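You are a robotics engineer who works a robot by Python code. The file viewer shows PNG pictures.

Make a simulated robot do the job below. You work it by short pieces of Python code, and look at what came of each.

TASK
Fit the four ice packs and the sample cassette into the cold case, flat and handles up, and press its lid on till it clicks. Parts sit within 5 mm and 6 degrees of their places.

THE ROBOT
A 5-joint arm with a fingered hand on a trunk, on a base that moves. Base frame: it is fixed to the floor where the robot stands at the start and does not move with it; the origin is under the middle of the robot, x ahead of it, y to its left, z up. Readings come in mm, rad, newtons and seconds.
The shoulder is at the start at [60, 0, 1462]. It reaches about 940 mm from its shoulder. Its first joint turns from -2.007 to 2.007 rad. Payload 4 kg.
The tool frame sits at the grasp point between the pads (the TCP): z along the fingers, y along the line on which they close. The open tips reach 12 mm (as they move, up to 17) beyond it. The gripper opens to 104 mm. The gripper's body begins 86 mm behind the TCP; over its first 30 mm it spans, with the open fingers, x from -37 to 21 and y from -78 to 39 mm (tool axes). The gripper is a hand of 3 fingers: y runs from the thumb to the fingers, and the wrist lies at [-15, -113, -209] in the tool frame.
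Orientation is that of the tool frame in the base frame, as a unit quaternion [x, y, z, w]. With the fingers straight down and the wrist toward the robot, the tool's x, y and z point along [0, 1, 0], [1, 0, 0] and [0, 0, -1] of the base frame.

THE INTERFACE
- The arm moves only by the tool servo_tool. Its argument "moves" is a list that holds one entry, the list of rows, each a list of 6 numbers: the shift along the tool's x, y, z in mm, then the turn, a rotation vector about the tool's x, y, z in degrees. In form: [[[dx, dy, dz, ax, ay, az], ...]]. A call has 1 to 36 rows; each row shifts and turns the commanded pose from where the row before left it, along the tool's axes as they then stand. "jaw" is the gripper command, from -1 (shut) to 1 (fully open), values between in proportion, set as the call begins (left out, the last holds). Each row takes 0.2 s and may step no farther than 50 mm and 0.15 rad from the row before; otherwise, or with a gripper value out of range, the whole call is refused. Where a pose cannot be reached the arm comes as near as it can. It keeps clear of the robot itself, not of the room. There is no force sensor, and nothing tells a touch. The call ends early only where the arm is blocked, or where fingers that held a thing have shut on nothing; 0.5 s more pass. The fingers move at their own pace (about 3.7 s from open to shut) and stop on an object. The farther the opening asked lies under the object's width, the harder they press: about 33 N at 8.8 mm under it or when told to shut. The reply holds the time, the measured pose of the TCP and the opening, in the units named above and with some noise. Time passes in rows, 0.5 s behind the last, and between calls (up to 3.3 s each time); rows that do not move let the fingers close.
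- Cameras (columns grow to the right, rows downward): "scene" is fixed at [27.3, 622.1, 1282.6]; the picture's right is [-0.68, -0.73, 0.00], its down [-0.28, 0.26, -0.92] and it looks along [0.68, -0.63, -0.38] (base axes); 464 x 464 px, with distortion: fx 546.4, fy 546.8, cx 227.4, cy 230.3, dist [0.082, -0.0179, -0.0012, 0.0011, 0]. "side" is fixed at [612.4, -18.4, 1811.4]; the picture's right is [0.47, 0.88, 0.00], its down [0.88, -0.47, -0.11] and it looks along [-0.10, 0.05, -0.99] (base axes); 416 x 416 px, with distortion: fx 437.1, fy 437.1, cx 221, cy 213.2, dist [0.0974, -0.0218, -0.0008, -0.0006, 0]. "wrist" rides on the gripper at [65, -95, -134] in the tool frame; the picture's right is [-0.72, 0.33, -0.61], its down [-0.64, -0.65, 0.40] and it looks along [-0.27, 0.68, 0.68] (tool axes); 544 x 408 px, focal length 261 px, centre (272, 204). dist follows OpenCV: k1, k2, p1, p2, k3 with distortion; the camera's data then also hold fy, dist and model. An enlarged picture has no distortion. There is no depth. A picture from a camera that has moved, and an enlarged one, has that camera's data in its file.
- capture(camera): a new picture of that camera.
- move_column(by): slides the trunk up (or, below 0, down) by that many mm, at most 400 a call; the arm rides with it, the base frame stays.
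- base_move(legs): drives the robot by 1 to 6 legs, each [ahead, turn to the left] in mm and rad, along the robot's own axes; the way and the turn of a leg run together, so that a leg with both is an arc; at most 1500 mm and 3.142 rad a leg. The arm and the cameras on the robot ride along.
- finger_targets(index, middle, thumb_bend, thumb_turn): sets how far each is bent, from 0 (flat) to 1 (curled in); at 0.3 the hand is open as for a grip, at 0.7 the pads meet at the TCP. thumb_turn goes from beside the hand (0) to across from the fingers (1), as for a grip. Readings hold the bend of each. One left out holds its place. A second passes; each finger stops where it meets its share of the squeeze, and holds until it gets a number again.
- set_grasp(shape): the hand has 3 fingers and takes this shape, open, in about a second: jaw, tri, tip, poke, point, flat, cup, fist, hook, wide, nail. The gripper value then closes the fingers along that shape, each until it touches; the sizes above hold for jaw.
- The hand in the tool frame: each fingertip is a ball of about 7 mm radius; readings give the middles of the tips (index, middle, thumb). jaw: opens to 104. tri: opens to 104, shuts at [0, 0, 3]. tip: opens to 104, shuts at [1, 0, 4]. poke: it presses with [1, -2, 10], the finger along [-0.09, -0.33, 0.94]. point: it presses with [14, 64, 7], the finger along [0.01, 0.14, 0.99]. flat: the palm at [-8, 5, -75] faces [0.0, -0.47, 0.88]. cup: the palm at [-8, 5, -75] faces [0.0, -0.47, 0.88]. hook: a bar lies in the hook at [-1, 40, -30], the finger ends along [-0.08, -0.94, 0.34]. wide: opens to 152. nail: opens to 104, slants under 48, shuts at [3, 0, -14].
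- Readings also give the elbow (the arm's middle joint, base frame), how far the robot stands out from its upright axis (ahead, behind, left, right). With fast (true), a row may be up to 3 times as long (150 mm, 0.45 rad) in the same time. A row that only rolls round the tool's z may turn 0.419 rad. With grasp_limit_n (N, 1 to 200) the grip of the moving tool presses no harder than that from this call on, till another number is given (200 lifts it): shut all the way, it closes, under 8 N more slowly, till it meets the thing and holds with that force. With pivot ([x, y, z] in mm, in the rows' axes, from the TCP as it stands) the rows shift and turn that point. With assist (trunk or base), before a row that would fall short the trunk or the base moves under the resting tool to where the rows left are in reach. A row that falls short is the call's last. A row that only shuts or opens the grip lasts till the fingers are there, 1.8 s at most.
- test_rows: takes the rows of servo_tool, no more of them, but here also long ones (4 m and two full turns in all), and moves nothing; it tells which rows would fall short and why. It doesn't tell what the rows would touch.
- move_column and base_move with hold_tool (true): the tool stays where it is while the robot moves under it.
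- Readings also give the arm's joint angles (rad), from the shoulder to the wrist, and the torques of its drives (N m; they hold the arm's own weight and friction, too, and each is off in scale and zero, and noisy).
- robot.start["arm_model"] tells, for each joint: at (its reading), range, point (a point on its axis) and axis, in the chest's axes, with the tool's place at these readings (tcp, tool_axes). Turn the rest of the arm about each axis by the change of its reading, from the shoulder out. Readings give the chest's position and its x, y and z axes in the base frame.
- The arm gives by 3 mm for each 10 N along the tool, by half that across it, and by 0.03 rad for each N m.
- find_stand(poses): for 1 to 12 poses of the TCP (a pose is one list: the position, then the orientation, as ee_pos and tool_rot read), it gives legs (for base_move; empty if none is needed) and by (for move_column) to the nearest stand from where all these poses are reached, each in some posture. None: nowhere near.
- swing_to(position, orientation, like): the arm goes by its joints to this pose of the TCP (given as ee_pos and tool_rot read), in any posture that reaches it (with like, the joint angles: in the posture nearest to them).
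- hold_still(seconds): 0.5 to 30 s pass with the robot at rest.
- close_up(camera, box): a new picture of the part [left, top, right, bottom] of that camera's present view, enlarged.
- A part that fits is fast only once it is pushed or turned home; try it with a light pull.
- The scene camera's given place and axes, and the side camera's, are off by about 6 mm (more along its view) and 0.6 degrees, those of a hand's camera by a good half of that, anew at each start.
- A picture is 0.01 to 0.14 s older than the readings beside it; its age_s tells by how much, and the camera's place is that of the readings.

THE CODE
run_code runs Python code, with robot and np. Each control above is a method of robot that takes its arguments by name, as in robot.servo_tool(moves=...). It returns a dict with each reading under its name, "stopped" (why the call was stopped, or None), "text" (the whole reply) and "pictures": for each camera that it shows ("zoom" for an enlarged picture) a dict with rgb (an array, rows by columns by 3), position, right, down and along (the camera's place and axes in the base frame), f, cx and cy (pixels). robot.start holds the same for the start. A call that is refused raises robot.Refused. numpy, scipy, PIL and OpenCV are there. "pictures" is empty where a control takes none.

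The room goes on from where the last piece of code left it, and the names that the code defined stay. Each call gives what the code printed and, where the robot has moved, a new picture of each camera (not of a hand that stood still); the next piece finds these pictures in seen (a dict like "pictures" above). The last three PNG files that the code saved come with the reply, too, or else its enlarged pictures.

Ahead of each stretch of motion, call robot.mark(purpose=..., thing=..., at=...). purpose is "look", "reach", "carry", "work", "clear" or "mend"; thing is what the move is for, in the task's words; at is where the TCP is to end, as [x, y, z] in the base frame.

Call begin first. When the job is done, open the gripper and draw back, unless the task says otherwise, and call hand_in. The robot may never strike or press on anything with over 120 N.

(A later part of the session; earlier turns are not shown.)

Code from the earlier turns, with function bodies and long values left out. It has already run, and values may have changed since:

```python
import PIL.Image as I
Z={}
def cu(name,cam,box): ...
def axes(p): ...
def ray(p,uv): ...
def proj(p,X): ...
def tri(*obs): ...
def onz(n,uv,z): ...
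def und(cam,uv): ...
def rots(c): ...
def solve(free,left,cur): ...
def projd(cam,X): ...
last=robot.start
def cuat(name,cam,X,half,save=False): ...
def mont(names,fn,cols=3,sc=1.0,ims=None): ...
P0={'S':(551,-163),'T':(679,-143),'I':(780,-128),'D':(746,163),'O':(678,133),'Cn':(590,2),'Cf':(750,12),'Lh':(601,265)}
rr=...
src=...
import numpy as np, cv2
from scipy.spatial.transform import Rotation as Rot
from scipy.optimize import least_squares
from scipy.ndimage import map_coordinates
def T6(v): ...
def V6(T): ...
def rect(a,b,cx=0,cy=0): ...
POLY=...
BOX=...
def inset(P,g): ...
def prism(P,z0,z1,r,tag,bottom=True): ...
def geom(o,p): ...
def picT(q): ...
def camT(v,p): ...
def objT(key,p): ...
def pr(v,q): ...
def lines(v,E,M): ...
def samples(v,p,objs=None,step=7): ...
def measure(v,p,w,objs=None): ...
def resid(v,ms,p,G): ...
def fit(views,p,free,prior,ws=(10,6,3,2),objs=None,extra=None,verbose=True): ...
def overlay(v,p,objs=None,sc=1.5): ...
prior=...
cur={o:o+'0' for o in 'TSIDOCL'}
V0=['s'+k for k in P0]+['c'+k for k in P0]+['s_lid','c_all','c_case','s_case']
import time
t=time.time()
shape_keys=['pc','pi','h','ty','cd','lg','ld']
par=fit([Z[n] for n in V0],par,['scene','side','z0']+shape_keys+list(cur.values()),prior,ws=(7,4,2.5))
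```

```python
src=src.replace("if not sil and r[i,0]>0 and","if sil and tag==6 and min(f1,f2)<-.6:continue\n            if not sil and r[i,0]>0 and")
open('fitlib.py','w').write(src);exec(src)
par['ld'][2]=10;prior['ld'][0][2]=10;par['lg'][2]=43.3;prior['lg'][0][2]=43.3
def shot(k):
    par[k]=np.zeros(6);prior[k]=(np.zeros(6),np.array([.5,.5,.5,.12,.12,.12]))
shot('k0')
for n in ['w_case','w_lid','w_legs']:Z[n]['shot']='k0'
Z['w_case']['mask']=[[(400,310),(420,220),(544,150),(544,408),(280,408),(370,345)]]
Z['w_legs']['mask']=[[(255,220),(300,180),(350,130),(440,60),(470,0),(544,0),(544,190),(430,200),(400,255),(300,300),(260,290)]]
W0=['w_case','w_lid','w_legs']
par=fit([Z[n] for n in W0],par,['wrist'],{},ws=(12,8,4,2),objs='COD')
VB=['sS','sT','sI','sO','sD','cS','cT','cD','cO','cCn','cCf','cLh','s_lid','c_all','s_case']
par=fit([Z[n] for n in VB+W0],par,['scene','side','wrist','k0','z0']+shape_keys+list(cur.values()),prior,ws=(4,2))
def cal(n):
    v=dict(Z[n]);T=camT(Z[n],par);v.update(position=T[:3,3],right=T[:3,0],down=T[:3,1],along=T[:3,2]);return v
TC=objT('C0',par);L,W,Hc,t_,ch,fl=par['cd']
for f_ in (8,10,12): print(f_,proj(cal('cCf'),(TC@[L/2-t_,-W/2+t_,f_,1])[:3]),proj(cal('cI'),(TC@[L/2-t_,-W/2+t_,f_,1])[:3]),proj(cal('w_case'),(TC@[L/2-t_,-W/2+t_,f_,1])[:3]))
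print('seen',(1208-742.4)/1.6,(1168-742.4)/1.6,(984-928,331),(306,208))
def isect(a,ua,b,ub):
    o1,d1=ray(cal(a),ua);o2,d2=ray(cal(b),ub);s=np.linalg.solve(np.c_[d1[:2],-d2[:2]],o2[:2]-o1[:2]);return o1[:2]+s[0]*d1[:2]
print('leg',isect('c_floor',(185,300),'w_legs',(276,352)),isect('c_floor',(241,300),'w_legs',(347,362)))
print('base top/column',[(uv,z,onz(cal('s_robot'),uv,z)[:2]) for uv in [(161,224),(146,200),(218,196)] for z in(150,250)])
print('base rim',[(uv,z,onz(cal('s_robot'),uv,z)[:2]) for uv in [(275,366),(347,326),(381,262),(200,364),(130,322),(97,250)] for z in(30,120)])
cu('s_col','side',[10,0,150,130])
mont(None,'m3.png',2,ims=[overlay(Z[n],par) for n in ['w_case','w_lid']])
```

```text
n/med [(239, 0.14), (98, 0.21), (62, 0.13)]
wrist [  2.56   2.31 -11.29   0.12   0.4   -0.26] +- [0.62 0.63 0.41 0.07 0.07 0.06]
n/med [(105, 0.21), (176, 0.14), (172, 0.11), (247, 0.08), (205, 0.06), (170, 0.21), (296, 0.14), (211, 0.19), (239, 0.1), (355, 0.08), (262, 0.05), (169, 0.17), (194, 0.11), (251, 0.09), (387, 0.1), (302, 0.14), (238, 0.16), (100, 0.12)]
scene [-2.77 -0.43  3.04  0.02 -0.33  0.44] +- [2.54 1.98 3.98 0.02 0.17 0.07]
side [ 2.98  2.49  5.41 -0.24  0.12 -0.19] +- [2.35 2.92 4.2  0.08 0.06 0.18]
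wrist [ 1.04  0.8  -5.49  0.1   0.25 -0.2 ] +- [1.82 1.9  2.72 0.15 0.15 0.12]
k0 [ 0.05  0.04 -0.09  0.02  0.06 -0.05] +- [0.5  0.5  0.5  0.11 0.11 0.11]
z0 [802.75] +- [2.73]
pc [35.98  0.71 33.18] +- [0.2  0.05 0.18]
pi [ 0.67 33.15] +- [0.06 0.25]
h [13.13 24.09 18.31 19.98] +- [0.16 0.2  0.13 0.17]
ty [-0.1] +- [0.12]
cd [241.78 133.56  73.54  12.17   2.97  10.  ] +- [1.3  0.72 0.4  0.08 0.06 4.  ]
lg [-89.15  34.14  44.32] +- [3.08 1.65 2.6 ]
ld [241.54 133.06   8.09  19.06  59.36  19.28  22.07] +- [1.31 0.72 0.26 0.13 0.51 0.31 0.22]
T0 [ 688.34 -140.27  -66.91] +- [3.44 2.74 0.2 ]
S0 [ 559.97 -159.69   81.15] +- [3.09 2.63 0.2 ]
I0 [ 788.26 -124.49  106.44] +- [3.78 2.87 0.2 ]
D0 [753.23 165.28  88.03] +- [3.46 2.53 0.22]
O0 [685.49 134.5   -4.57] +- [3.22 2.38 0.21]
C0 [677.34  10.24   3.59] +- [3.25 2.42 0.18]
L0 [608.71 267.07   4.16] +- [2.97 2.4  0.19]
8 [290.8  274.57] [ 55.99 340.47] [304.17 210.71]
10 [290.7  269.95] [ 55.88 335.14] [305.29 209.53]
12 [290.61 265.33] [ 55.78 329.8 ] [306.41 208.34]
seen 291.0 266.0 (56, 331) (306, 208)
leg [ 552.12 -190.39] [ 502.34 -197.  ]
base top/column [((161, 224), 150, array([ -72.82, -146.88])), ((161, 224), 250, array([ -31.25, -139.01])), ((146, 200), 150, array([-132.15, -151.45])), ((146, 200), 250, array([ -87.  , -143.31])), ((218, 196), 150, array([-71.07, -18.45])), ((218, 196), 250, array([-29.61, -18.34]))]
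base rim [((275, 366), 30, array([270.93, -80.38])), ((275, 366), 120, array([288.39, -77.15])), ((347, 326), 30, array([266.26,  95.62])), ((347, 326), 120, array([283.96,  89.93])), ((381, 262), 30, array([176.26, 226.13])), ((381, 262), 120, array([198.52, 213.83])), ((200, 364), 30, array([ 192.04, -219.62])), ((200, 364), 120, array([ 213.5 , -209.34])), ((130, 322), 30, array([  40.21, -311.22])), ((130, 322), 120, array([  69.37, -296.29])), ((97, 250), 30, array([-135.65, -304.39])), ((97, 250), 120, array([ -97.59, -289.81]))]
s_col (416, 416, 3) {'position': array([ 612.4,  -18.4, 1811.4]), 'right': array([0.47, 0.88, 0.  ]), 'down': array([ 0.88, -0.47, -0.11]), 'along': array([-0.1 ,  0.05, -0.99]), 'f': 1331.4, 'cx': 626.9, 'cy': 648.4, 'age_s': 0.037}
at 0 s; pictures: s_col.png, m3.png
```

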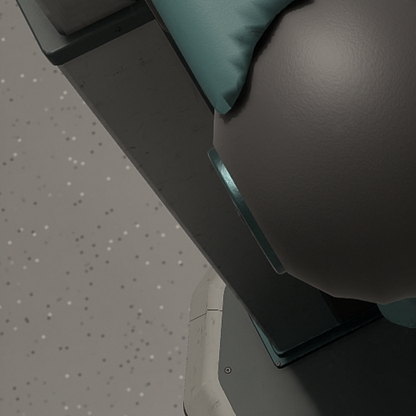

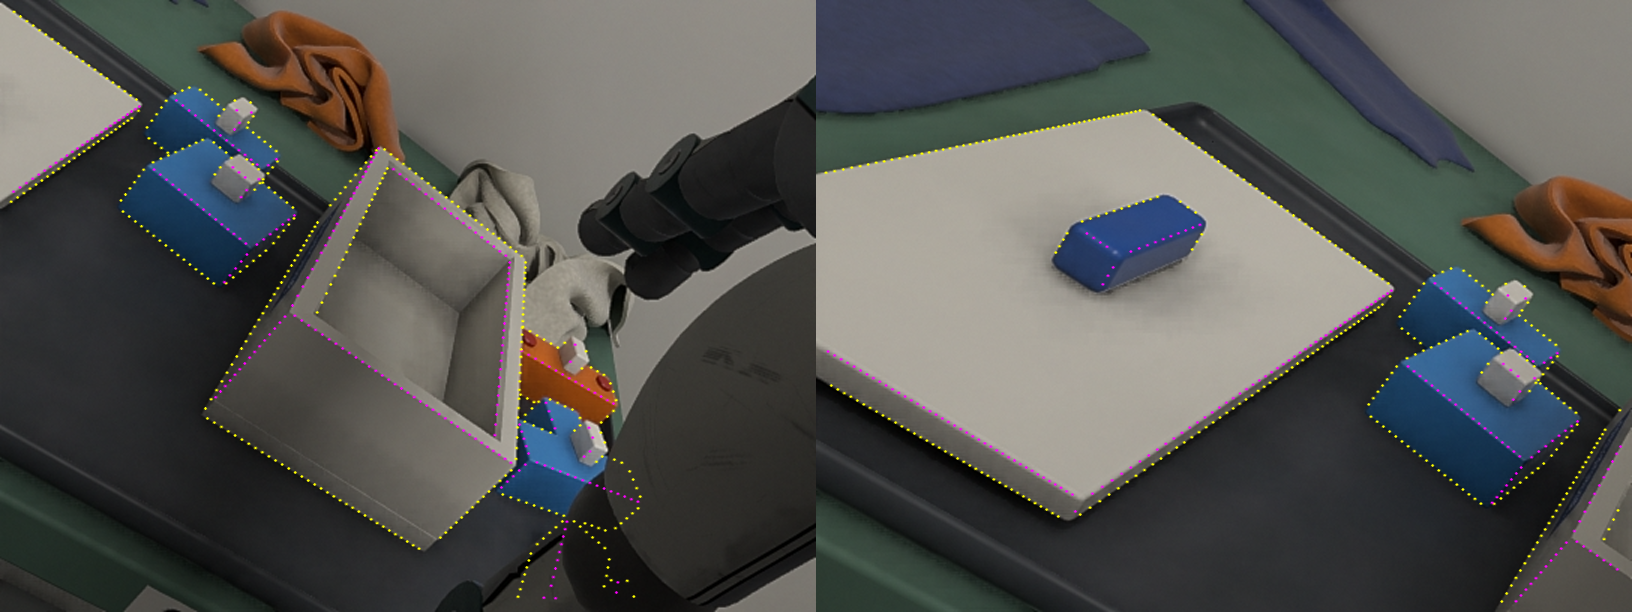

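```python
par['cd'][5]=11.8;prior['cd'][0][5]=11.8
src2=r'''
AM=robot.start['arm_model'];JI=[0,1,3,5,6]
QA=np.array(AM['at'])[JI];RG=np.array(AM['range'])[JI];PT=np.array(AM['point'])[JI];AX=np.array(AM['axis'])[JI];AX/=np.linalg.norm(AX,axis=1)[:,None]
def orth(M):
    u,s,vt=np.linalg.svd(M);return u@vt
def mk(R,t):
    T=np.eye(4);T[:3,:3]=R;T[:3,3]=t;return T
inv=np.linalg.inv
M0=mk(orth(np.array(AM['tool_axes']).T),AM['tcp'])
def fk(q,C):
    T=C
    for i in range(5):
        R=Rot.from_rotvec(AX[i]*(q[i]-QA[i])).as_matrix();T=T@mk(R,PT[i]-R@PT[i])
    return T@M0
def chest(r): return mk(orth(np.array(r['chest axes']).T),r['chest position'])
def chestat(x,y,h,z=1462): return T6([x,y,z,0,0,h])
def ee(r): return mk(Rot.from_quat(r['tool_rot']).as_matrix(),r['ee_pos'])
def qs(r): return np.array(r['joint angles'])[JI]
def rv(R): return Rot.from_matrix(R).as_rotvec(degrees=True)
AT=M0[:3,:3].T@AX[4];WT=(inv(M0)@np.r_[PT[3],1])[:3]
def offp(T,C):
    # sideways distance of the first axis from the plane that pose T needs (left +)
    a=T[:3,:3]@AT;w=(T@np.r_[WT,1])[:2];j=(C@np.r_[PT[1],1])[:2];d=a[:2]/np.linalg.norm(a[:2]);return d[0]*(j-w)[1]-d[1]*(j-w)[0]
def ik(T,C,q0=None,w=(1,1,6),pt=(0,0,0)):
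    P=np.r_[pt,1]
    if q0 is None:
        l=inv(C)@T[:,3];q0=[-np.arctan2(l[1],l[0]-60),1.4,1.6,-.6,0]
    def f(q):
        F=fk(q,C);return np.r_[((F-T)@P)[:3]*10,rv(F[:3,:3]@T[:3,:3].T)*w]
    s=least_squares(f,np.clip(q0,RG[:,0]+1e-3,RG[:,1]-1e-3),bounds=(RG[:,0],RG[:,1]));e=f(s.x);return s.x,np.r_[e[:3]/10,e[3:]/w]
def ikp(p,pit,rol,C,q0):
    g=lambda x:np.array([x[0],x[1],x[2],pit-x[1]-x[2],rol]);s=least_squares(lambda x:fk(g(x),C)[:3,3]-p,q0[:3]);assert s.cost<.5,('unreachable',p);return g(s.x)
def torows(Ts): return [[float(x) for x in np.r_[(inv(a)@b)[:3,3],rv((inv(a)@b)[:3,:3])]] for a,b in zip(Ts[:-1],Ts[1:])]
def path(q0,q1,C,up=0,down=0,step=32,via=None):
    from math import comb
    a,b=fk(q0,C)[:3,3],fk(q1,C)[:3,3];cp=[(a,0)]+[(a+[0,0,up*k],0) for k in(.6,1) if up]+([(np.array(via,float),.5)] if via is not None else [])+[(b+[0,0,down*k],1) for k in(1,.6) if down]+[(b,1)]
    n=len(cp)-1;u=np.linspace(0,1,400);Bz=np.array([comb(n,k)*u**k*(1-u)**(n-k) for k in range(n+1)]).T
    P=Bz@np.array([c[0] for c in cp]);O=Bz@np.array([c[1] for c in cp]);ang=np.linalg.norm(rv(fk(q0,C)[:3,:3].T@fk(q1,C)[:3,:3]))
    s=np.r_[0,np.cumsum(np.hypot(np.linalg.norm(np.diff(P,axis=0),axis=1)/step,np.diff(O)*ang/7))];N=max(1,int(np.ceil(s[-1]*1.3)))
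    tt=(np.arange(N)+.5)/N;vv=np.minimum(1,np.minimum(tt,1-tt)/.28+.15);ss=np.cumsum(vv)/vv.sum()*s[-1];Q=[q0]
    for x in ss:
        o=np.interp(x,s,O);Q.append(ikp(np.array([np.interp(x,s,P[:,k]) for k in range(3)]),(1-o)*q0[1:4].sum()+o*q1[1:4].sum(),(1-o)*q0[4]+o*q1[4],C,Q[-1]))
    Q=np.array(Q);assert (Q>RG[:,0]-.01).all() and (Q<RG[:,1]+.01).all(),Q
    return [fk(q,C) for q in Q]
R0=np.array([[0,1,0],[1,0,0],[0,0,-1.]]).T
def grasp(yaw,th,h,g=(-2.2,-.5,6)):
    R=Rot.from_euler('z',yaw,degrees=True).as_matrix()@Rot.from_euler('x',th,degrees=True).as_matrix()@R0
    return mk(R,np.array([0,0,h])-R@np.array(g))
from scipy.optimize import brentq
def graspfor(P,yaw,h,C,g=(-2.2,-.5,6)):
    th=brentq(lambda t:offp(P@grasp(yaw,t,h,g),C),-50,50);return th,P@grasp(yaw,th,h,g)
def upz(T,d):
    T=T.copy();T[2,3]+=d;return T
def drive(s,legs,n=1):
    x,y,h=s;h=np.radians(h);out=[]
    for d,a in legs:
        for k in range(n):
            aa=a/n;c=d/n*np.sinc(aa/2/np.pi);x+=c*np.cos(h+aa/2);y+=c*np.sin(h+aa/2);h+=aa;out.append((x,y,np.degrees(h)))
    return np.array(out)
def basep(r):
    v=V6(chest(r));return np.array([v[0],v[1],v[5]])
SLOT={'T':(-54,-27),'D':(-72,36),'S':(0,0),'I':(54,36),'O':(72,-18)}
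def slot(o,dx=0,dy=0): return objT(cur['C'],par)@T6([SLOT[o][0]+dx,SLOT[o][1]+dy,par['cd'][5],0,0,0])
def jw(mm): return mm/52-1
LOG=[]
def rec(r,show=True):
    global last
    last=r;LOG.append({k:v for k,v in r.items() if k!='pictures'})
    if show:print('t',r['t'],'stop',r['stopped'],'ee',V6(ee(r)@mk(R0.T,[0,0,0])),'open',r['opening'],'tips',np.array(r['fingertips']).tolist(),'base',basep(r),'zc',r['chest position'][2],'q',np.round(qs(r),3).tolist(),'tq',r['joint torques'])
    return r
'''
open('kin.py','w').write(src2);exec(src2)
print(AT,WT,V6(inv(fk(qs(last),chest(last)))@ee(last)))
print('wall',[onz(cal('w_legs'),uv,0)[:2] for uv in [(168,217),(250,256),(420,338),(470,372)]])
for o,yaw,st in [('T',0,(405,200,4.7)),('S',-90,(80,-190,90)),('D',0,(810,-590,180)),('I',0,(410,320,4.7)),('O',0,(80,108,90))]:
    C=chestat(*st,z=1462 if o!='D' else 1200);th,G=graspfor(objT(o+'0',par),yaw,45,C);q,e=ik(G,C)
    Gp=slot(o)@(T6([0,0,0,0,0,180]) if o=='S' else np.eye(4))@grasp(yaw,th,45)
    if o=='S':u=brentq(lambda x:offp(Gp,chestat(x,-590,180)),300,1300);C2=chestat(u,-590,180)
    else:u=brentq(lambda y:offp(Gp,chestat(80,y,90)),-600,600);C2=chestat(80,u,90)
    print(o,round(th,1),q,e,'place stand',C2[:2,3],*ik(Gp,C2))
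cu('s_crate','side',[240,0,416,150])
```

```text
[0.  0.6 0.8] [ -15.1  -113.42 -209.21] [-1.44  0.55  0.33  0.12  0.07  0.04]
wall [array([1106.61, -228.87]), array([1124.97, -417.29]), array([1167.23, -877.48]), array([ 1158.89, -1032.49])]
T 5.5 [ 1.12  1.6   1.77 -0.88  0.16] [-0. -0. -0.  0. -0.  0.] place stand [  80.   -203.22] [ 1.38  1.6   1.35 -0.46  0.16] [ 0. -0. -0.  0.  0.  0.]
S 2.6 [ 1.67  1.59  1.58 -0.67  0.08] [-0. -0.  0.  0. -0.  0.] place stand [ 827.13 -590.  ] [ 1.45  1.66  1.12 -0.29  0.07] [ 0.  0. -0. -0.  0.  0.]
D 0.5 [1.59 1.32 0.91 0.27 0.02] [ 0. -0.  0.  0.  0.  0.] place stand [ 80.   -71.14] [ 1.5   1.57  1.47 -0.54  0.02] [ 0. -0.  0.  0.  0.  0.]
I 17.7 [ 0.98  2.03  0.21  1.17 -2.66] [ -0.03   0.04   0.04 -19.5  -15.55   0.1 ] place stand [  80.   -354.15] [ 1.12  2.14  0.21 -0.21  0.45] [ -7.59  -4.07   6.98   5.48 -15.63   1.65]
O 0.1 [ 1.65  1.7   1.07 -0.28  0.  ] [-0. -0.  0.  0. -0.  0.] place stand [  80.   -120.25] [ 1.51  1.84  0.66 -0.    0.  ] [ 0. -0. -0.  0.  0.  0.]
s_crate (416, 416, 3) {'position': array([ 612.4,  -18.4, 1811.4]), 'right': array([0.47, 0.88, 0.  ]), 'down': array([ 0.88, -0.47, -0.11]), 'along': array([-0.1 ,  0.05, -0.99]), 'f': 1053.0, 'cx': -45.1, 'cy': 522.1, 'age_s': 0.037}
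at 0 s; pictures: s_crate.png
```

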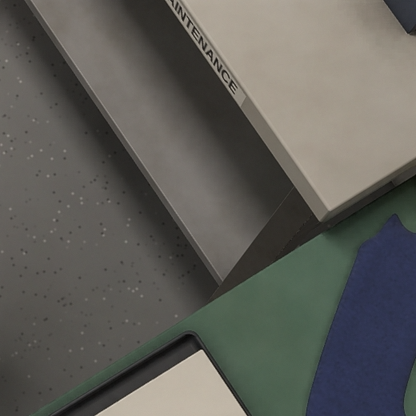

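```python
G=objT('S0',par)@grasp(-90,0.4,44.5)
ang=np.radians(-74)
d=brentq(lambda d:offp(G,chestat(*drive(basep(last),[[d,ang]])[-1])),0,300)
print(d,drive(basep(last),[[d,ang]]),G[:3,3])
robot.mark(purpose='reach',thing='S-shaped ice pack',at=G[:3,3].round().tolist())
r=rec(robot.base_move(legs=[[d,ang]]))
print(r['text'],r['pictures'].keys())
print(graspfor(objT('S0',par),-90,44.5,chest(r))[0])
```

```text
81.25280015146484 [[ 60.07 -44.77 -74.  ]] [ 560.8  -157.64  853.27]
t 3.6 stop None ee [ 180.9  -370.4  1020.8     2.63  -27.68  -74.66] open 103.4 tips [[5.7, 57.6, 3.7], [-10.6, 58.3, 3.6], [-0.3, -58.8, 2.4]] base [ 61.9  -45.1  -73.96] zc 1462.0 q [-0.03, 1.623, 2.398, -2.011, 0.047] tq [0.02, -12.8, -0.38, 3.43, 0.04, -1.01, -0.04]
t: 3.6
ee_pos: [180.9, -370.4, 1020.8]
tool_rot: [0.961, 0.135, 0.054, 0.234]
opening: 103.4
shape: jaw
bend: [0.3, 0.3, 0.3, 0.97]
fingertips: [[5.7, 57.6, 3.7], [-10.6, 58.3, 3.6], [-0.3, -58.8, 2.4]]
joint angles: [-0.03, 1.623, 0.0, 2.398, 0.0, -2.011, 0.047]
joint torques: [0.02, -12.8, -0.38, 3.43, 0.04, -1.01, -0.04]
elbow: [179.7, -424.0, 1406.3]
trunk travel left (down, up): [-975.0, 15.0]
robot x, y, heading: [59.7, -50.0, -1.287]
stands out: [468.0, 286.0, 326.0, 326.0]
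chest position: [61.9, -45.1, 1462.0]
chest axes: [[0.2764, -0.9611, 0.0003], [0.9611, 0.2764, -0.0002], [0.0001, 0.0003, 1.0]] dict_keys([])
0.403434875923334
at 4 s; pictures: scene, wrist, side
```

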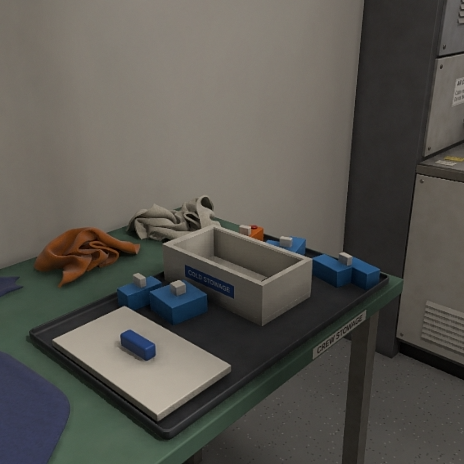

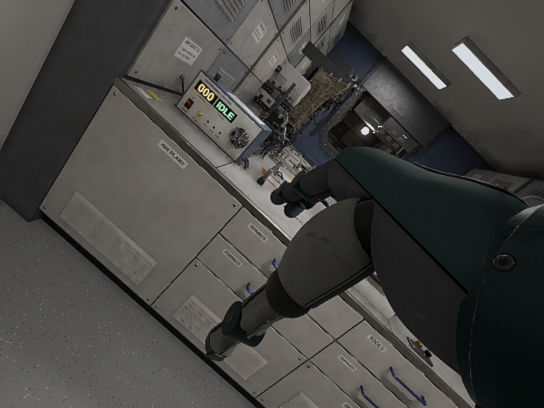

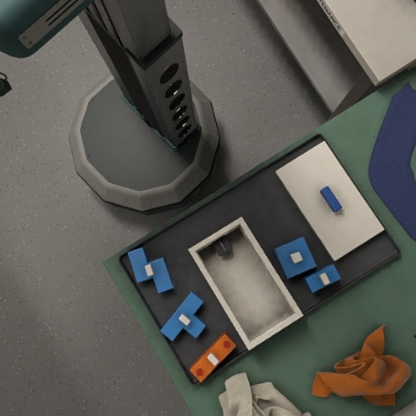

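```python
Z['w1']=dict(seen['wrist'],cam='wrist');Z['sd1']=dict(seen['side'],cam='side')
print('rack',[onz(cal('w1'),uv,0)[:2] for uv in [(0,198),(27,222),(42,219),(150,314),(255,406)]])
print('handles',[onz(cal('w1'),uv,z)[:2] for uv,z in [((243,205),780),((113,85),780),((362,318),780),((420,369),650)]])
print('base',[(onz(cal('sd1'),und('side',uv),130)[:2]-basep(last)[:2]) for uv in [(69,140),(77,177),(106,205),(147,211),(187,198),(212,171),(221,134)]])
print('cam in tool',V6(inv(ee(last))@picT(seen['wrist'])),V6(inv(ee(robot.start))@picT(Z['wrist'])))
def go(Ts,show=True,test=True,**kw):
    rows=torows(Ts)
    assert len(rows)<=36,len(rows)
    r=robot.servo_tool(moves=[rows],**kw);return rec(r,show)
C=chest(last);th,G=graspfor(objT('S0',par),-90,44.5,C)
q1,e=ik(upz(G,45),C);Ts=path(qs(last),q1,C,down=90,step=38);rows=torows(Ts);print(len(rows),np.abs(rows).max(0))
print(robot.test_rows(moves=[rows])['text'])
```

```text
rack [array([ 1077.83, -1043.61]), array([  925.48, -1053.42]), array([  922.66, -1113.59]), array([  264.76, -1161.54]), array([ -413.01, -1212.42])]
handles [array([  278.88, -1019.22]), array([ 840.28, -969.5 ]), array([ -279.42, -1046.92]), array([ -887.67, -1450.37])]
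base [array([-136.24, -266.11]), array([   7.85, -303.79]), array([ 156.42, -255.22]), array([ 250.26, -127.89]), array([277.39,  31.09]), array([228.92, 166.15]), array([115.44, 266.25])]
cam in tool [  66.67  -95.86 -133.99   30.86   37.76  155.65] [  67.09  -94.81 -133.13   30.83   38.02  155.58]
22 [26.4  17.66 17.34  1.88  1.87  4.94]
every row is in reach
fingertips at the last pose, as now bent (base frame): [[619.0, -161.0, 895.0], [617.0, -178.0, 894.0], [502.0, -149.0, 896.0]]
at 4 s; pictures: scene, wrist, side
```

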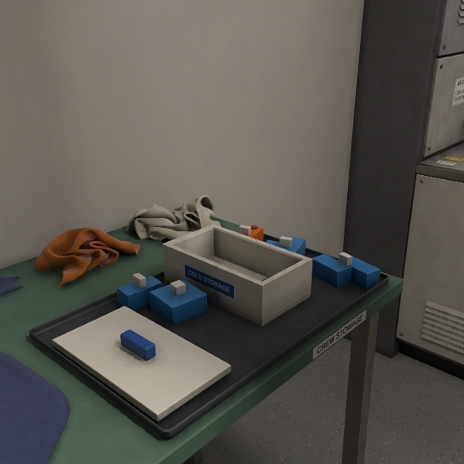

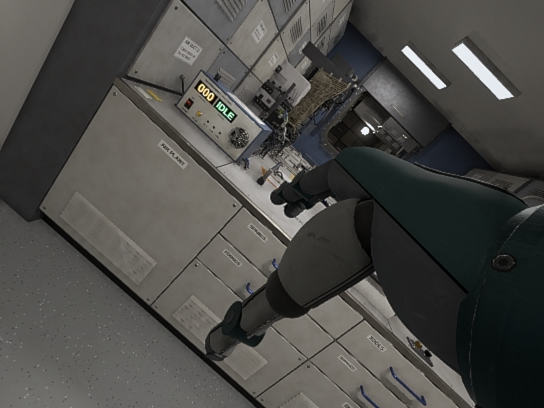

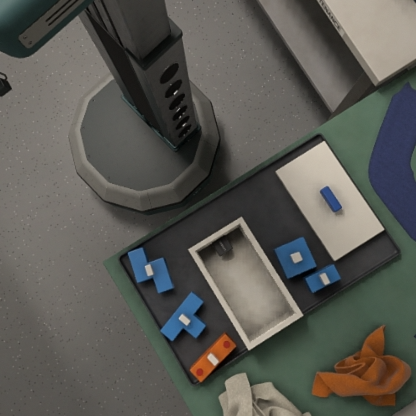

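```python
r=go(Ts,jaw=jw(40))
print('want',V6(upz(G,45)@mk(R0.T,[0,0,0])), 'fk err',V6(inv(fk(qs(r),chest(r)))@ee(r)))
for i in range(4):
    c=robot.capture(camera='wrist');print({k:v for k,v in c.items() if k!='pictures'},V6(inv(ee(r))@picT(c['pictures']['wrist'])))
print(r['pictures'].keys())
```

```text
t 8.5 stop None ee [ 561.4  -157.    897.7     0.41   -0.05   -8.92] open 39.9 tips [[6.0, 26.5, 4.1], [-11.2, 26.8, 4.3], [0.2, -27.7, 3.3]] base [ 62.1  -45.5  -73.92] zc 1462.0 q [-1.147, 1.461, 1.702, -0.667, 0.016] tq [0.45, -19.04, -0.08, -1.68, 0.13, -0.72, -0.01]
want [ 560.8  -157.64  898.27    0.4     0.     -8.85] fk err [ 0.03  0.76 -0.02 -0.06 -0.14 -0.02]
{'stopped': None, 'text': 'taken', 'taken': ''} [  64.83  -95.34 -134.62   30.79   37.72  155.59]
{'stopped': None, 'text': 'taken', 'taken': ''} [  64.83  -95.34 -134.62   30.79   37.72  155.59]
{'stopped': None, 'text': 'taken', 'taken': ''} [  64.83  -95.34 -134.62   30.79   37.72  155.59]
{'stopped': None, 'text': 'taken', 'taken': ''} [  64.83  -95.34 -134.62   30.79   37.72  155.59]
dict_keys([])
at 8 s; pictures: scene, wrist, side
```

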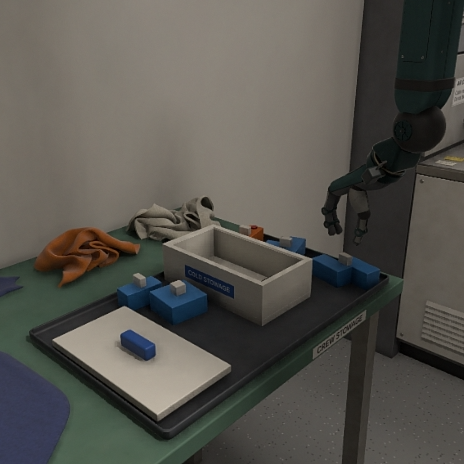

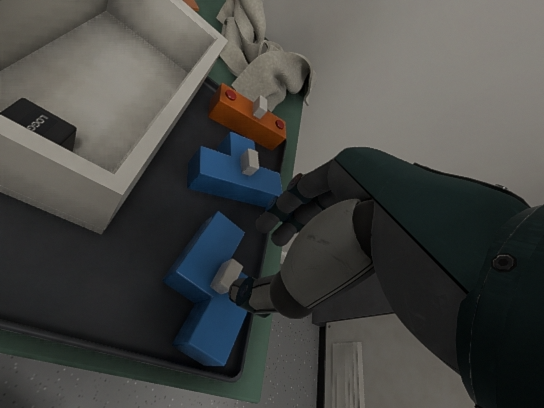

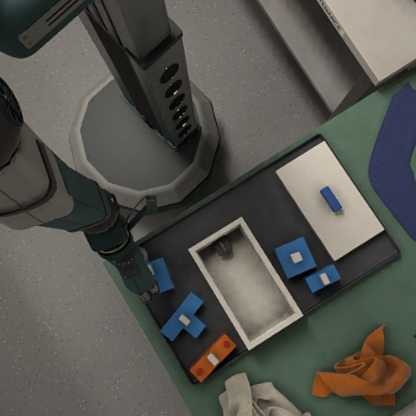

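```python
HM=[(226,280),(236,272),(275,270),(283,248),(252,232),(253,212),(290,170),(340,143),(420,158),(544,190),(544,408),(465,408),(455,375),(410,340),(370,282),(305,320),(255,322),(226,303)]
def zoom(name,cam,box,sh=None,poses=None,mask=None):
    q=robot.close_up(camera=cam,box=[int(b) for b in box])['pictures']['zoom'];q['cam']=cam;q['poses']=dict(poses or cur);Z[name]=q
    if cam=='wrist':
        q['shot']=sh;k=q['f']/260.7;q['mask']=[[((u-272)*k+q['cx'],(v-204)*k+q['cy']) for u,v in (mask or HM)]]
    return q
def zat(name,cam,X,half,**kw):
    p=Z[cam]; c=projd(cam,X); h,w=p['rgb'].shape[:2]
    d=(np.array(X)-p['position'])@p['along']; r=max(half*p['f']/d,h/12)
    return zoom(name,cam,[max(0,c[0]-r),max(0,c[1]-r),min(w,c[0]+r),min(h,c[1]+r)],**kw)
def tipsw(r): return (ee(r)@np.c_[np.array(r['fingertips']),np.ones(3)].T).T[:,:3]
def ov(n,r=None,sc=1.5,gam=.6,objs=None):
    v=Z[n];im=overlay(dict(v,rgb=(255*(v['rgb']/255.)**gam).astype(np.uint8)),par,objs,sc)
    if r:
        Ti=inv(camT(v,par))
        for X in tipsw(r):
            q=(Ti@np.r_[X,1])[:3];u=(pr(v,q)+.5)*sc-.5;cv2.circle(im,(int(u[0]*16),int(u[1]*16)),int(7*v['f']/q[2]*sc*16),(0,255,0),1,cv2.LINE_AA,4)
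    return im
shot('k1');R1=last
zoom('w1a','wrist',[100,200,340,380],'k1');zoom('w1b','wrist',[0,0,320,240],'k1');zoom('w1c','wrist',[190,190,360,320],'k1')
zat('c1h','scene',ee(last)[:3,3]+[0,0,5],70);zat('s1h','side',ee(last)[:3,3],70)
p2=fit([Z['w1a'],Z['w1b']],par,['k1'],{},ws=(16,10,5,2),objs='CSTI');par['k1']=p2['k1']
WV=W0+['w1a','w1b']
par=fit([Z[n] for n in VB+WV],par,['scene','side','wrist','k0','k1','z0']+shape_keys+list(cur.values()),prior,ws=(3,2))
mont(None,'m1.png',2,ims=[ov(n,last) for n in ['w1a','w1b','w1c']]);mont(None,'m2.png',2,ims=[ov(n,last,1.7) for n in ['c1h','s1h']])
```

```text
n/med [(121, 0.25), (406, 0.23)]
k1 [-0.33 -1.47  1.24  0.16  0.12 -0.11] +- [0.27 0.18 0.13 0.03 0.06 0.03]
n/med [(105, 0.19), (176, 0.17), (172, 0.11), (246, 0.07), (206, 0.08), (170, 0.26), (292, 0.13), (210, 0.19), (239, 0.11), (325, 0.07), (262, 0.07), (161, 0.11), (194, 0.04), (253, 0.08), (389, 0.08), (303, 0.13), (240, 0.09), (100, 0.1), (120, 0.19), (406, 0.16)]
scene [-3.88 -1.85  3.95  0.01 -0.18  0.51] +- [2.13 1.57 2.85 0.02 0.11 0.05]
side [ 1.69  1.59  6.22 -0.22  0.17 -0.01] +- [1.99 2.   3.26 0.08 0.06 0.12]
wrist [ 1.25 -0.18 -6.22  0.1   0.36 -0.15] +- [1.79 1.52 1.52 0.11 0.11 0.1 ]
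k0 [ 0.2   0.11 -0.19 -0.05  0.06 -0.03] +- [0.45 0.48 0.49 0.08 0.09 0.08]
k1 [-0.13 -0.12  0.09  0.07  0.02 -0.  ] +- [0.45 0.48 0.48 0.08 0.09 0.09]
z0 [804.69] +- [1.39]
pc [35.9   0.73 33.14] +- [0.11 0.04 0.11]
pi [ 0.69 33.09] +- [0.05 0.19]
h [13.11 24.03 18.27 19.92] +- [0.14 0.16 0.09 0.15]
ty [-0.1] +- [0.12]
cd [241.19 133.23  73.38  12.13   3.    11.8 ] +- [0.67 0.36 0.21 0.05 0.05 4.  ]
lg [-89.81  33.96  45.02] +- [0.39 0.3  0.31]
ld [240.71 132.75   7.71  19.14  59.26  19.39  21.96] +- [0.68 0.4  0.26 0.1  0.41 0.28 0.19]
T0 [ 686.21 -140.24  -67.09] +- [1.78 2.02 0.14]
S0 [ 558.08 -159.2    80.92] +- [1.57 1.92 0.14]
I0 [ 785.9  -124.8   106.25] +- [1.97 2.12 0.15]
D0 [751.88 164.3   87.84] +- [1.88 2.21 0.18]
O0 [684.23 133.8   -4.74] +- [1.75 2.11 0.15]
C0 [675.73   9.84   3.43] +- [1.72 2.02 0.12]
L0 [608.09 266.34   3.99] +- [1.7  2.18 0.12]
at 8 s; pictures: m1.png, m2.png
```

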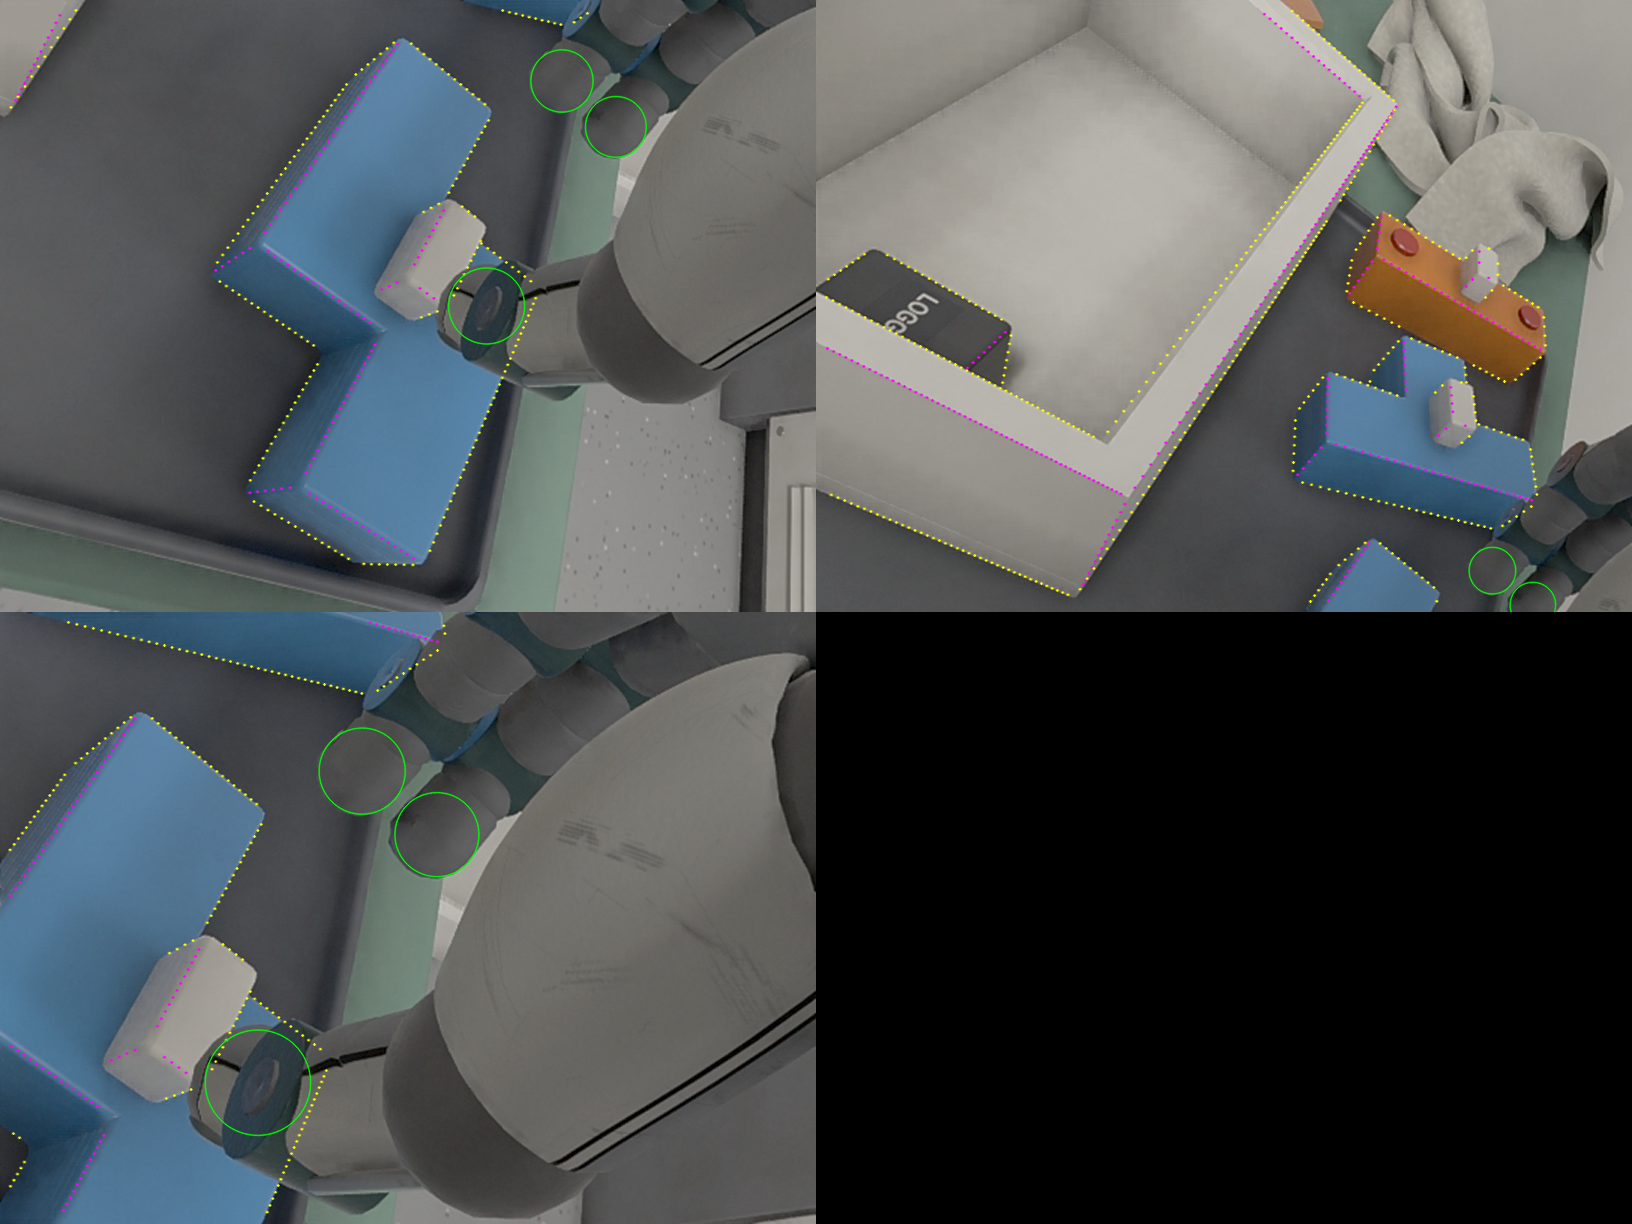

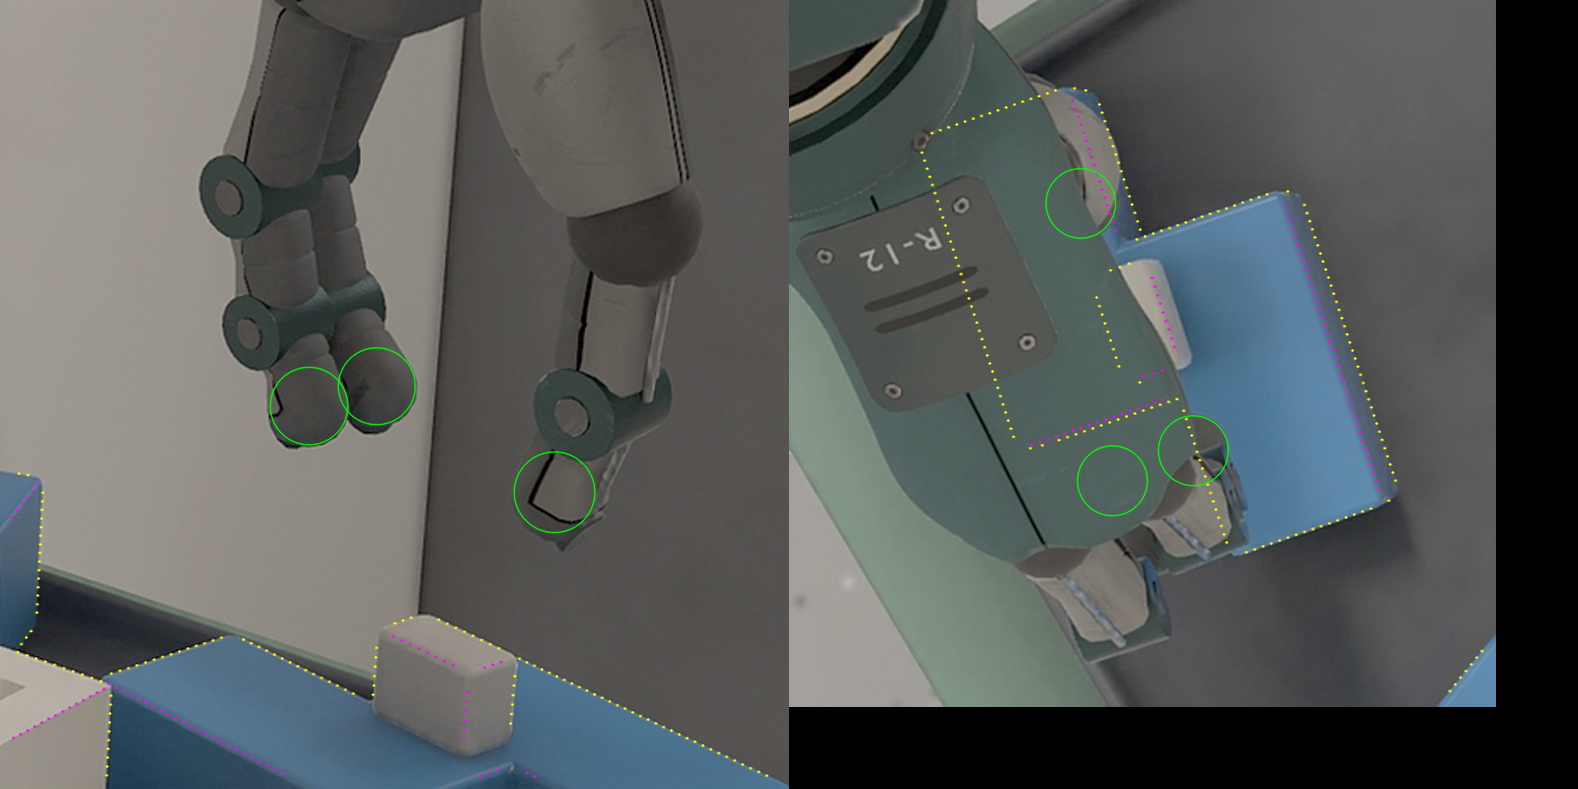

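```python
TIPS=[('c1h',tipsw(R1)[0],np.array([308.5,409])/1.7),('c1h',tipsw(R1)[1],np.array([376,392])/1.7),('w1c',tipsw(R1)[1],np.array([435.5,224])/1.5),('w1c',tipsw(R1)[0],np.array([363,159.5])/1.5)]
def extra(p):
    out=[]
    for n,X,uv in TIPS:
        v=Z[n];q=(inv(camT(v,p))@np.r_[X,1])[:3];out+=list((pr(v,q)+.5-uv)*q[2]/v['f']/.9)
    return np.array(out+[(p['pc'][0]-36)/.15])
par=fit([Z[n] for n in VB+WV],par,['scene','side','wrist','k0','k1','z0']+shape_keys+list(cur.values()),prior,ws=(2,),extra=extra)
CT=T6([65.3,-95.2,-134,30.83,37.8,155.6])
def toolcam(n): return camT(Z[n],par)@inv(CT@T6(par['wrist']))
def dn(T): return V6(T@mk(R0.T,[0,0,0]))
print(dn(toolcam('w1a')),dn(ee(last)),dn(fk(qs(last),chest(last))))
GP=(-2.6,-.5,3.8)
def plan(Tnow,Tgoal,pt=(0,0,0),w=(1,1,6),**kw):
    C=chest(last);q0=qs(last);F=fk(q0,C)
    T=mk(Tgoal[:3,:3]@Tnow[:3,:3].T@F[:3,:3],F[:3,3]+Tgoal[:3,3]-Tnow[:3,3])
    q1,e=ik(T,C,kw.pop('seed',q0),w=w,pt=pt);print('ik',q1,e);return path(q0,q1,C,**kw)
th,G=graspfor(objT('S0',par),-90,44.8,chest(last),GP);print(th,dn(G))
Ts=plan(toolcam('w1a'),G,down=25,step=14);print(np.array(torows(Ts)))
```

```text
n/med [(105, 0.2), (176, 0.17), (172, 0.11), (246, 0.08), (206, 0.09), (169, 0.25), (292, 0.13), (210, 0.2), (239, 0.12), (326, 0.07), (262, 0.07), (142, 0.07), (194, 0.05), (251, 0.08), (389, 0.08), (303, 0.12), (239, 0.06), (101, 0.11), (120, 0.17), (407, 0.15)]
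scene [-3.88 -2.41  2.8   0.01 -0.18  0.51] +- [1.8  0.55 2.2  0.02 0.1  0.04]
side [ 1.85  1.29  4.99 -0.21  0.17 -0.02] +- [1.11 1.68 1.86 0.08 0.06 0.1 ]
wrist [ 1.55 -0.49 -6.98  0.11  0.35 -0.15] +- [0.68 0.7  1.26 0.1  0.1  0.09]
k0 [ 0.25  0.03 -0.2  -0.04  0.06 -0.03] +- [0.43 0.45 0.46 0.08 0.09 0.08]
k1 [-0.17 -0.06  0.09  0.06  0.02 -0.01] +- [0.43 0.44 0.46 0.08 0.09 0.09]
z0 [805.31] +- [0.78]
pc [35.93  0.73 33.17] +- [0.08 0.04 0.09]
pi [ 0.69 33.12] +- [0.05 0.18]
h [13.12 24.04 18.28 19.93] +- [0.14 0.16 0.09 0.14]
ty [-0.1] +- [0.12]
cd [241.35 133.31  73.43  12.14   3.    11.8 ] +- [0.49 0.26 0.16 0.05 0.05 4.  ]
lg [-89.89  33.97  45.07] +- [0.35 0.29 0.3 ]
ld [240.78 132.85   7.54  19.19  59.29  19.46  21.95] +- [0.51 0.31 0.26 0.1  0.39 0.28 0.18]
T0 [ 686.1  -140.02  -67.08] +- [0.84 0.9  0.13]
S0 [ 557.9  -159.02   80.93] +- [0.76 0.82 0.12]
I0 [ 785.86 -124.56  106.26] +- [0.95 1.   0.14]
D0 [751.79 164.71  87.85] +- [1.16 1.08 0.17]
O0 [684.09 134.18  -4.74] +- [1.06 1.   0.14]
C0 [675.61  10.14   3.44] +- [0.93 0.91 0.11]
L0 [607.9  266.84   4.  ] +- [1.2  1.11 0.11]
[ 561.28 -157.15  898.1     0.47   -0.04   -8.91] [ 561.4  -157.    897.7     0.41   -0.05   -8.92] [ 560.65 -156.91  897.68    0.55    0.01   -8.94]
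0.6456036106909934 [ 558.8  -156.57  853.94    0.65    0.     -9.07]
ik [-1.15  1.59  1.57 -0.67  0.02] [ 0.    0.   -0.   -0.04  0.01 -0.  ]
[[-0.   -0.7   5.55  0.01  0.04  0.05]
 [-0.03 -1.08 10.98  0.02  0.06  0.07]
 [-0.08 -0.59 11.01  0.01  0.03  0.04]
 [-0.12 -0.15 11.03  0.    0.01  0.01]
 [-0.07 -0.    5.59  0.    0.    0.  ]]
at 8 s; pictures: none, as the robot has not moved
```

```python
r=go(Ts,jaw=jw(35))
r=rec(robot.servo_tool(moves=[[[0]*6]],jaw=-1,grasp_limit_n=20))
print(r['text'])
NS=[1]
def held(o,guess,wbox=([100,170,380,380],),ws=(14,8,4,2),world='C',side=False,scene=True,half=80):
    # pictures from where the hand stands; fits the camera to the resting things and the held part in 6 axes
    NS[0]+=1;n=NS[0];k='k%d'%n;shot(k);key=o+'h%d'%n;par[key]=V6(guess);cur[o]=key;prior[key]=(par[key].copy(),np.array([6,6,6,5,5,5.]))
    names=[]
    for j,b in enumerate(list(wbox)+[[0,0,400,300]]):zoom('w%d_%d'%(n,j),'wrist',b,k);names.append('w%d_%d'%(n,j))
    X=guess[:3,3]+[0,0,30]
    if scene:zat('c%d'%n,'scene',X,half);names.append('c%d'%n)
    if side:zat('s%d'%n,'side',X,half);names.append('s%d'%n)
    par.update(fit([Z[x] for x in names if x[0]=='w'],par,[k],prior,ws=(6,3,2),objs=world))
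    par.update(fit([Z[x] for x in names],par,[key],prior,ws=ws,objs=o))
    Tt=toolcam(names[0]);Po=objT(key,par);print('tool',dn(Tt),'in hand',V6(mk(R0,[0,0,0])@inv(Tt)@Po),'in case',V6(inv(objT(cur['C'],par))@Po))
    print('tips in part',(inv(Po)@Tt@np.c_[np.array(last['fingertips']),np.ones(3)].T).T[:,:3].round(1).tolist())
    mont(None,'m1.png',2,ims=[ov(x,last) for x in names]);return Tt,Po,names
Tt,Po,names=held('S',objT('S0',par),world='CTI',side=True)
```

```text
t 9.8 stop None ee [ 558.2  -156.3   854.7     0.41   -0.05   -8.92] open 36.7 tips [[6.2, 25.3, 4.1], [-10.7, 24.5, 2.8], [0.6, -24.8, 1.9]] base [ 62.1  -45.4  -73.92] zc 1462.0 q [-1.148, 1.588, 1.573, -0.665, 0.016] tq [0.07, -17.95, 0.08, -1.45, 0.1, -0.6, -0.02]
t 12.3 stop None ee [ 557.7  -156.7   854.5     0.41   -0.05   -8.76] open 14.2 tips [[6.0, 5.9, 2.0], [-12.4, 17.1, 4.2], [2.5, -14.2, 2.9]] base [ 62.2  -45.3  -73.92] zc 1462.0 q [-1.147, 1.588, 1.573, -0.668, 0.014] tq [0.63, -17.89, 0.26, -1.31, 0.03, -0.41, 0.05]
t: 12.3
ee_pos: [557.7, -156.7, 854.5]
tool_rot: [0.759, 0.651, 0.003, -0.002]
opening: 14.2
shape: jaw
bend: [0.71, 0.62, 0.64, 1.0]
fingertips: [[6.0, 5.9, 2.0], [-12.4, 17.1, 4.2], [2.5, -14.2, 2.9]]
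joint angles: [-1.147, 1.588, 0.0, 1.573, 0.0, -0.668, 0.014]
joint torques: [0.63, -17.89, 0.26, -1.31, 0.03, -0.41, 0.05]
elbow: [411.8, -152.5, 1420.0]
joints allow a turn about the tool's z of: [0.0, 0.0]
trunk travel left (down, up): [-975.0, 15.0]
robot x, y, heading: [59.7, -49.9, -1.286]
stands out: [289.0, 286.0, 495.0, 326.0]
chest position: [62.2, -45.3, 1462.0]
chest axes: [[0.277, -0.9609, 0.0], [0.9609, 0.277, -0.0003], [0.0003, 0.0001, 1.0]]
n/med [(35, 0.19), (305, 0.16)]
k2 [-0.2   1.65  0.51 -0.06 -0.01  0.04] +- [0.21 0.2  0.23 0.05 0.05 0.05]
n/med [(72, 0.4), (28, 0.24), (98, 0.47), (55, 0.39)]
Sh2 [ 559.7  -161.31  805.46    0.01    0.36   66.07] +- [0.09 0.1  0.11 0.17 0.24 0.12]
tool [ 558.93 -156.88  854.26    0.37   -0.13   -8.91] in hand [  1.33  -4.58 -48.78   0.05   0.75  74.98] in case [-125.98 -164.2     0.15    0.01    0.36   62.63]
tips in part [[10.8, -1.6, 46.9], [-4.1, -17.2, 44.5], [2.2, 16.9, 45.9]]
at 12 s; pictures: scene, wrist, side, m1.png
```

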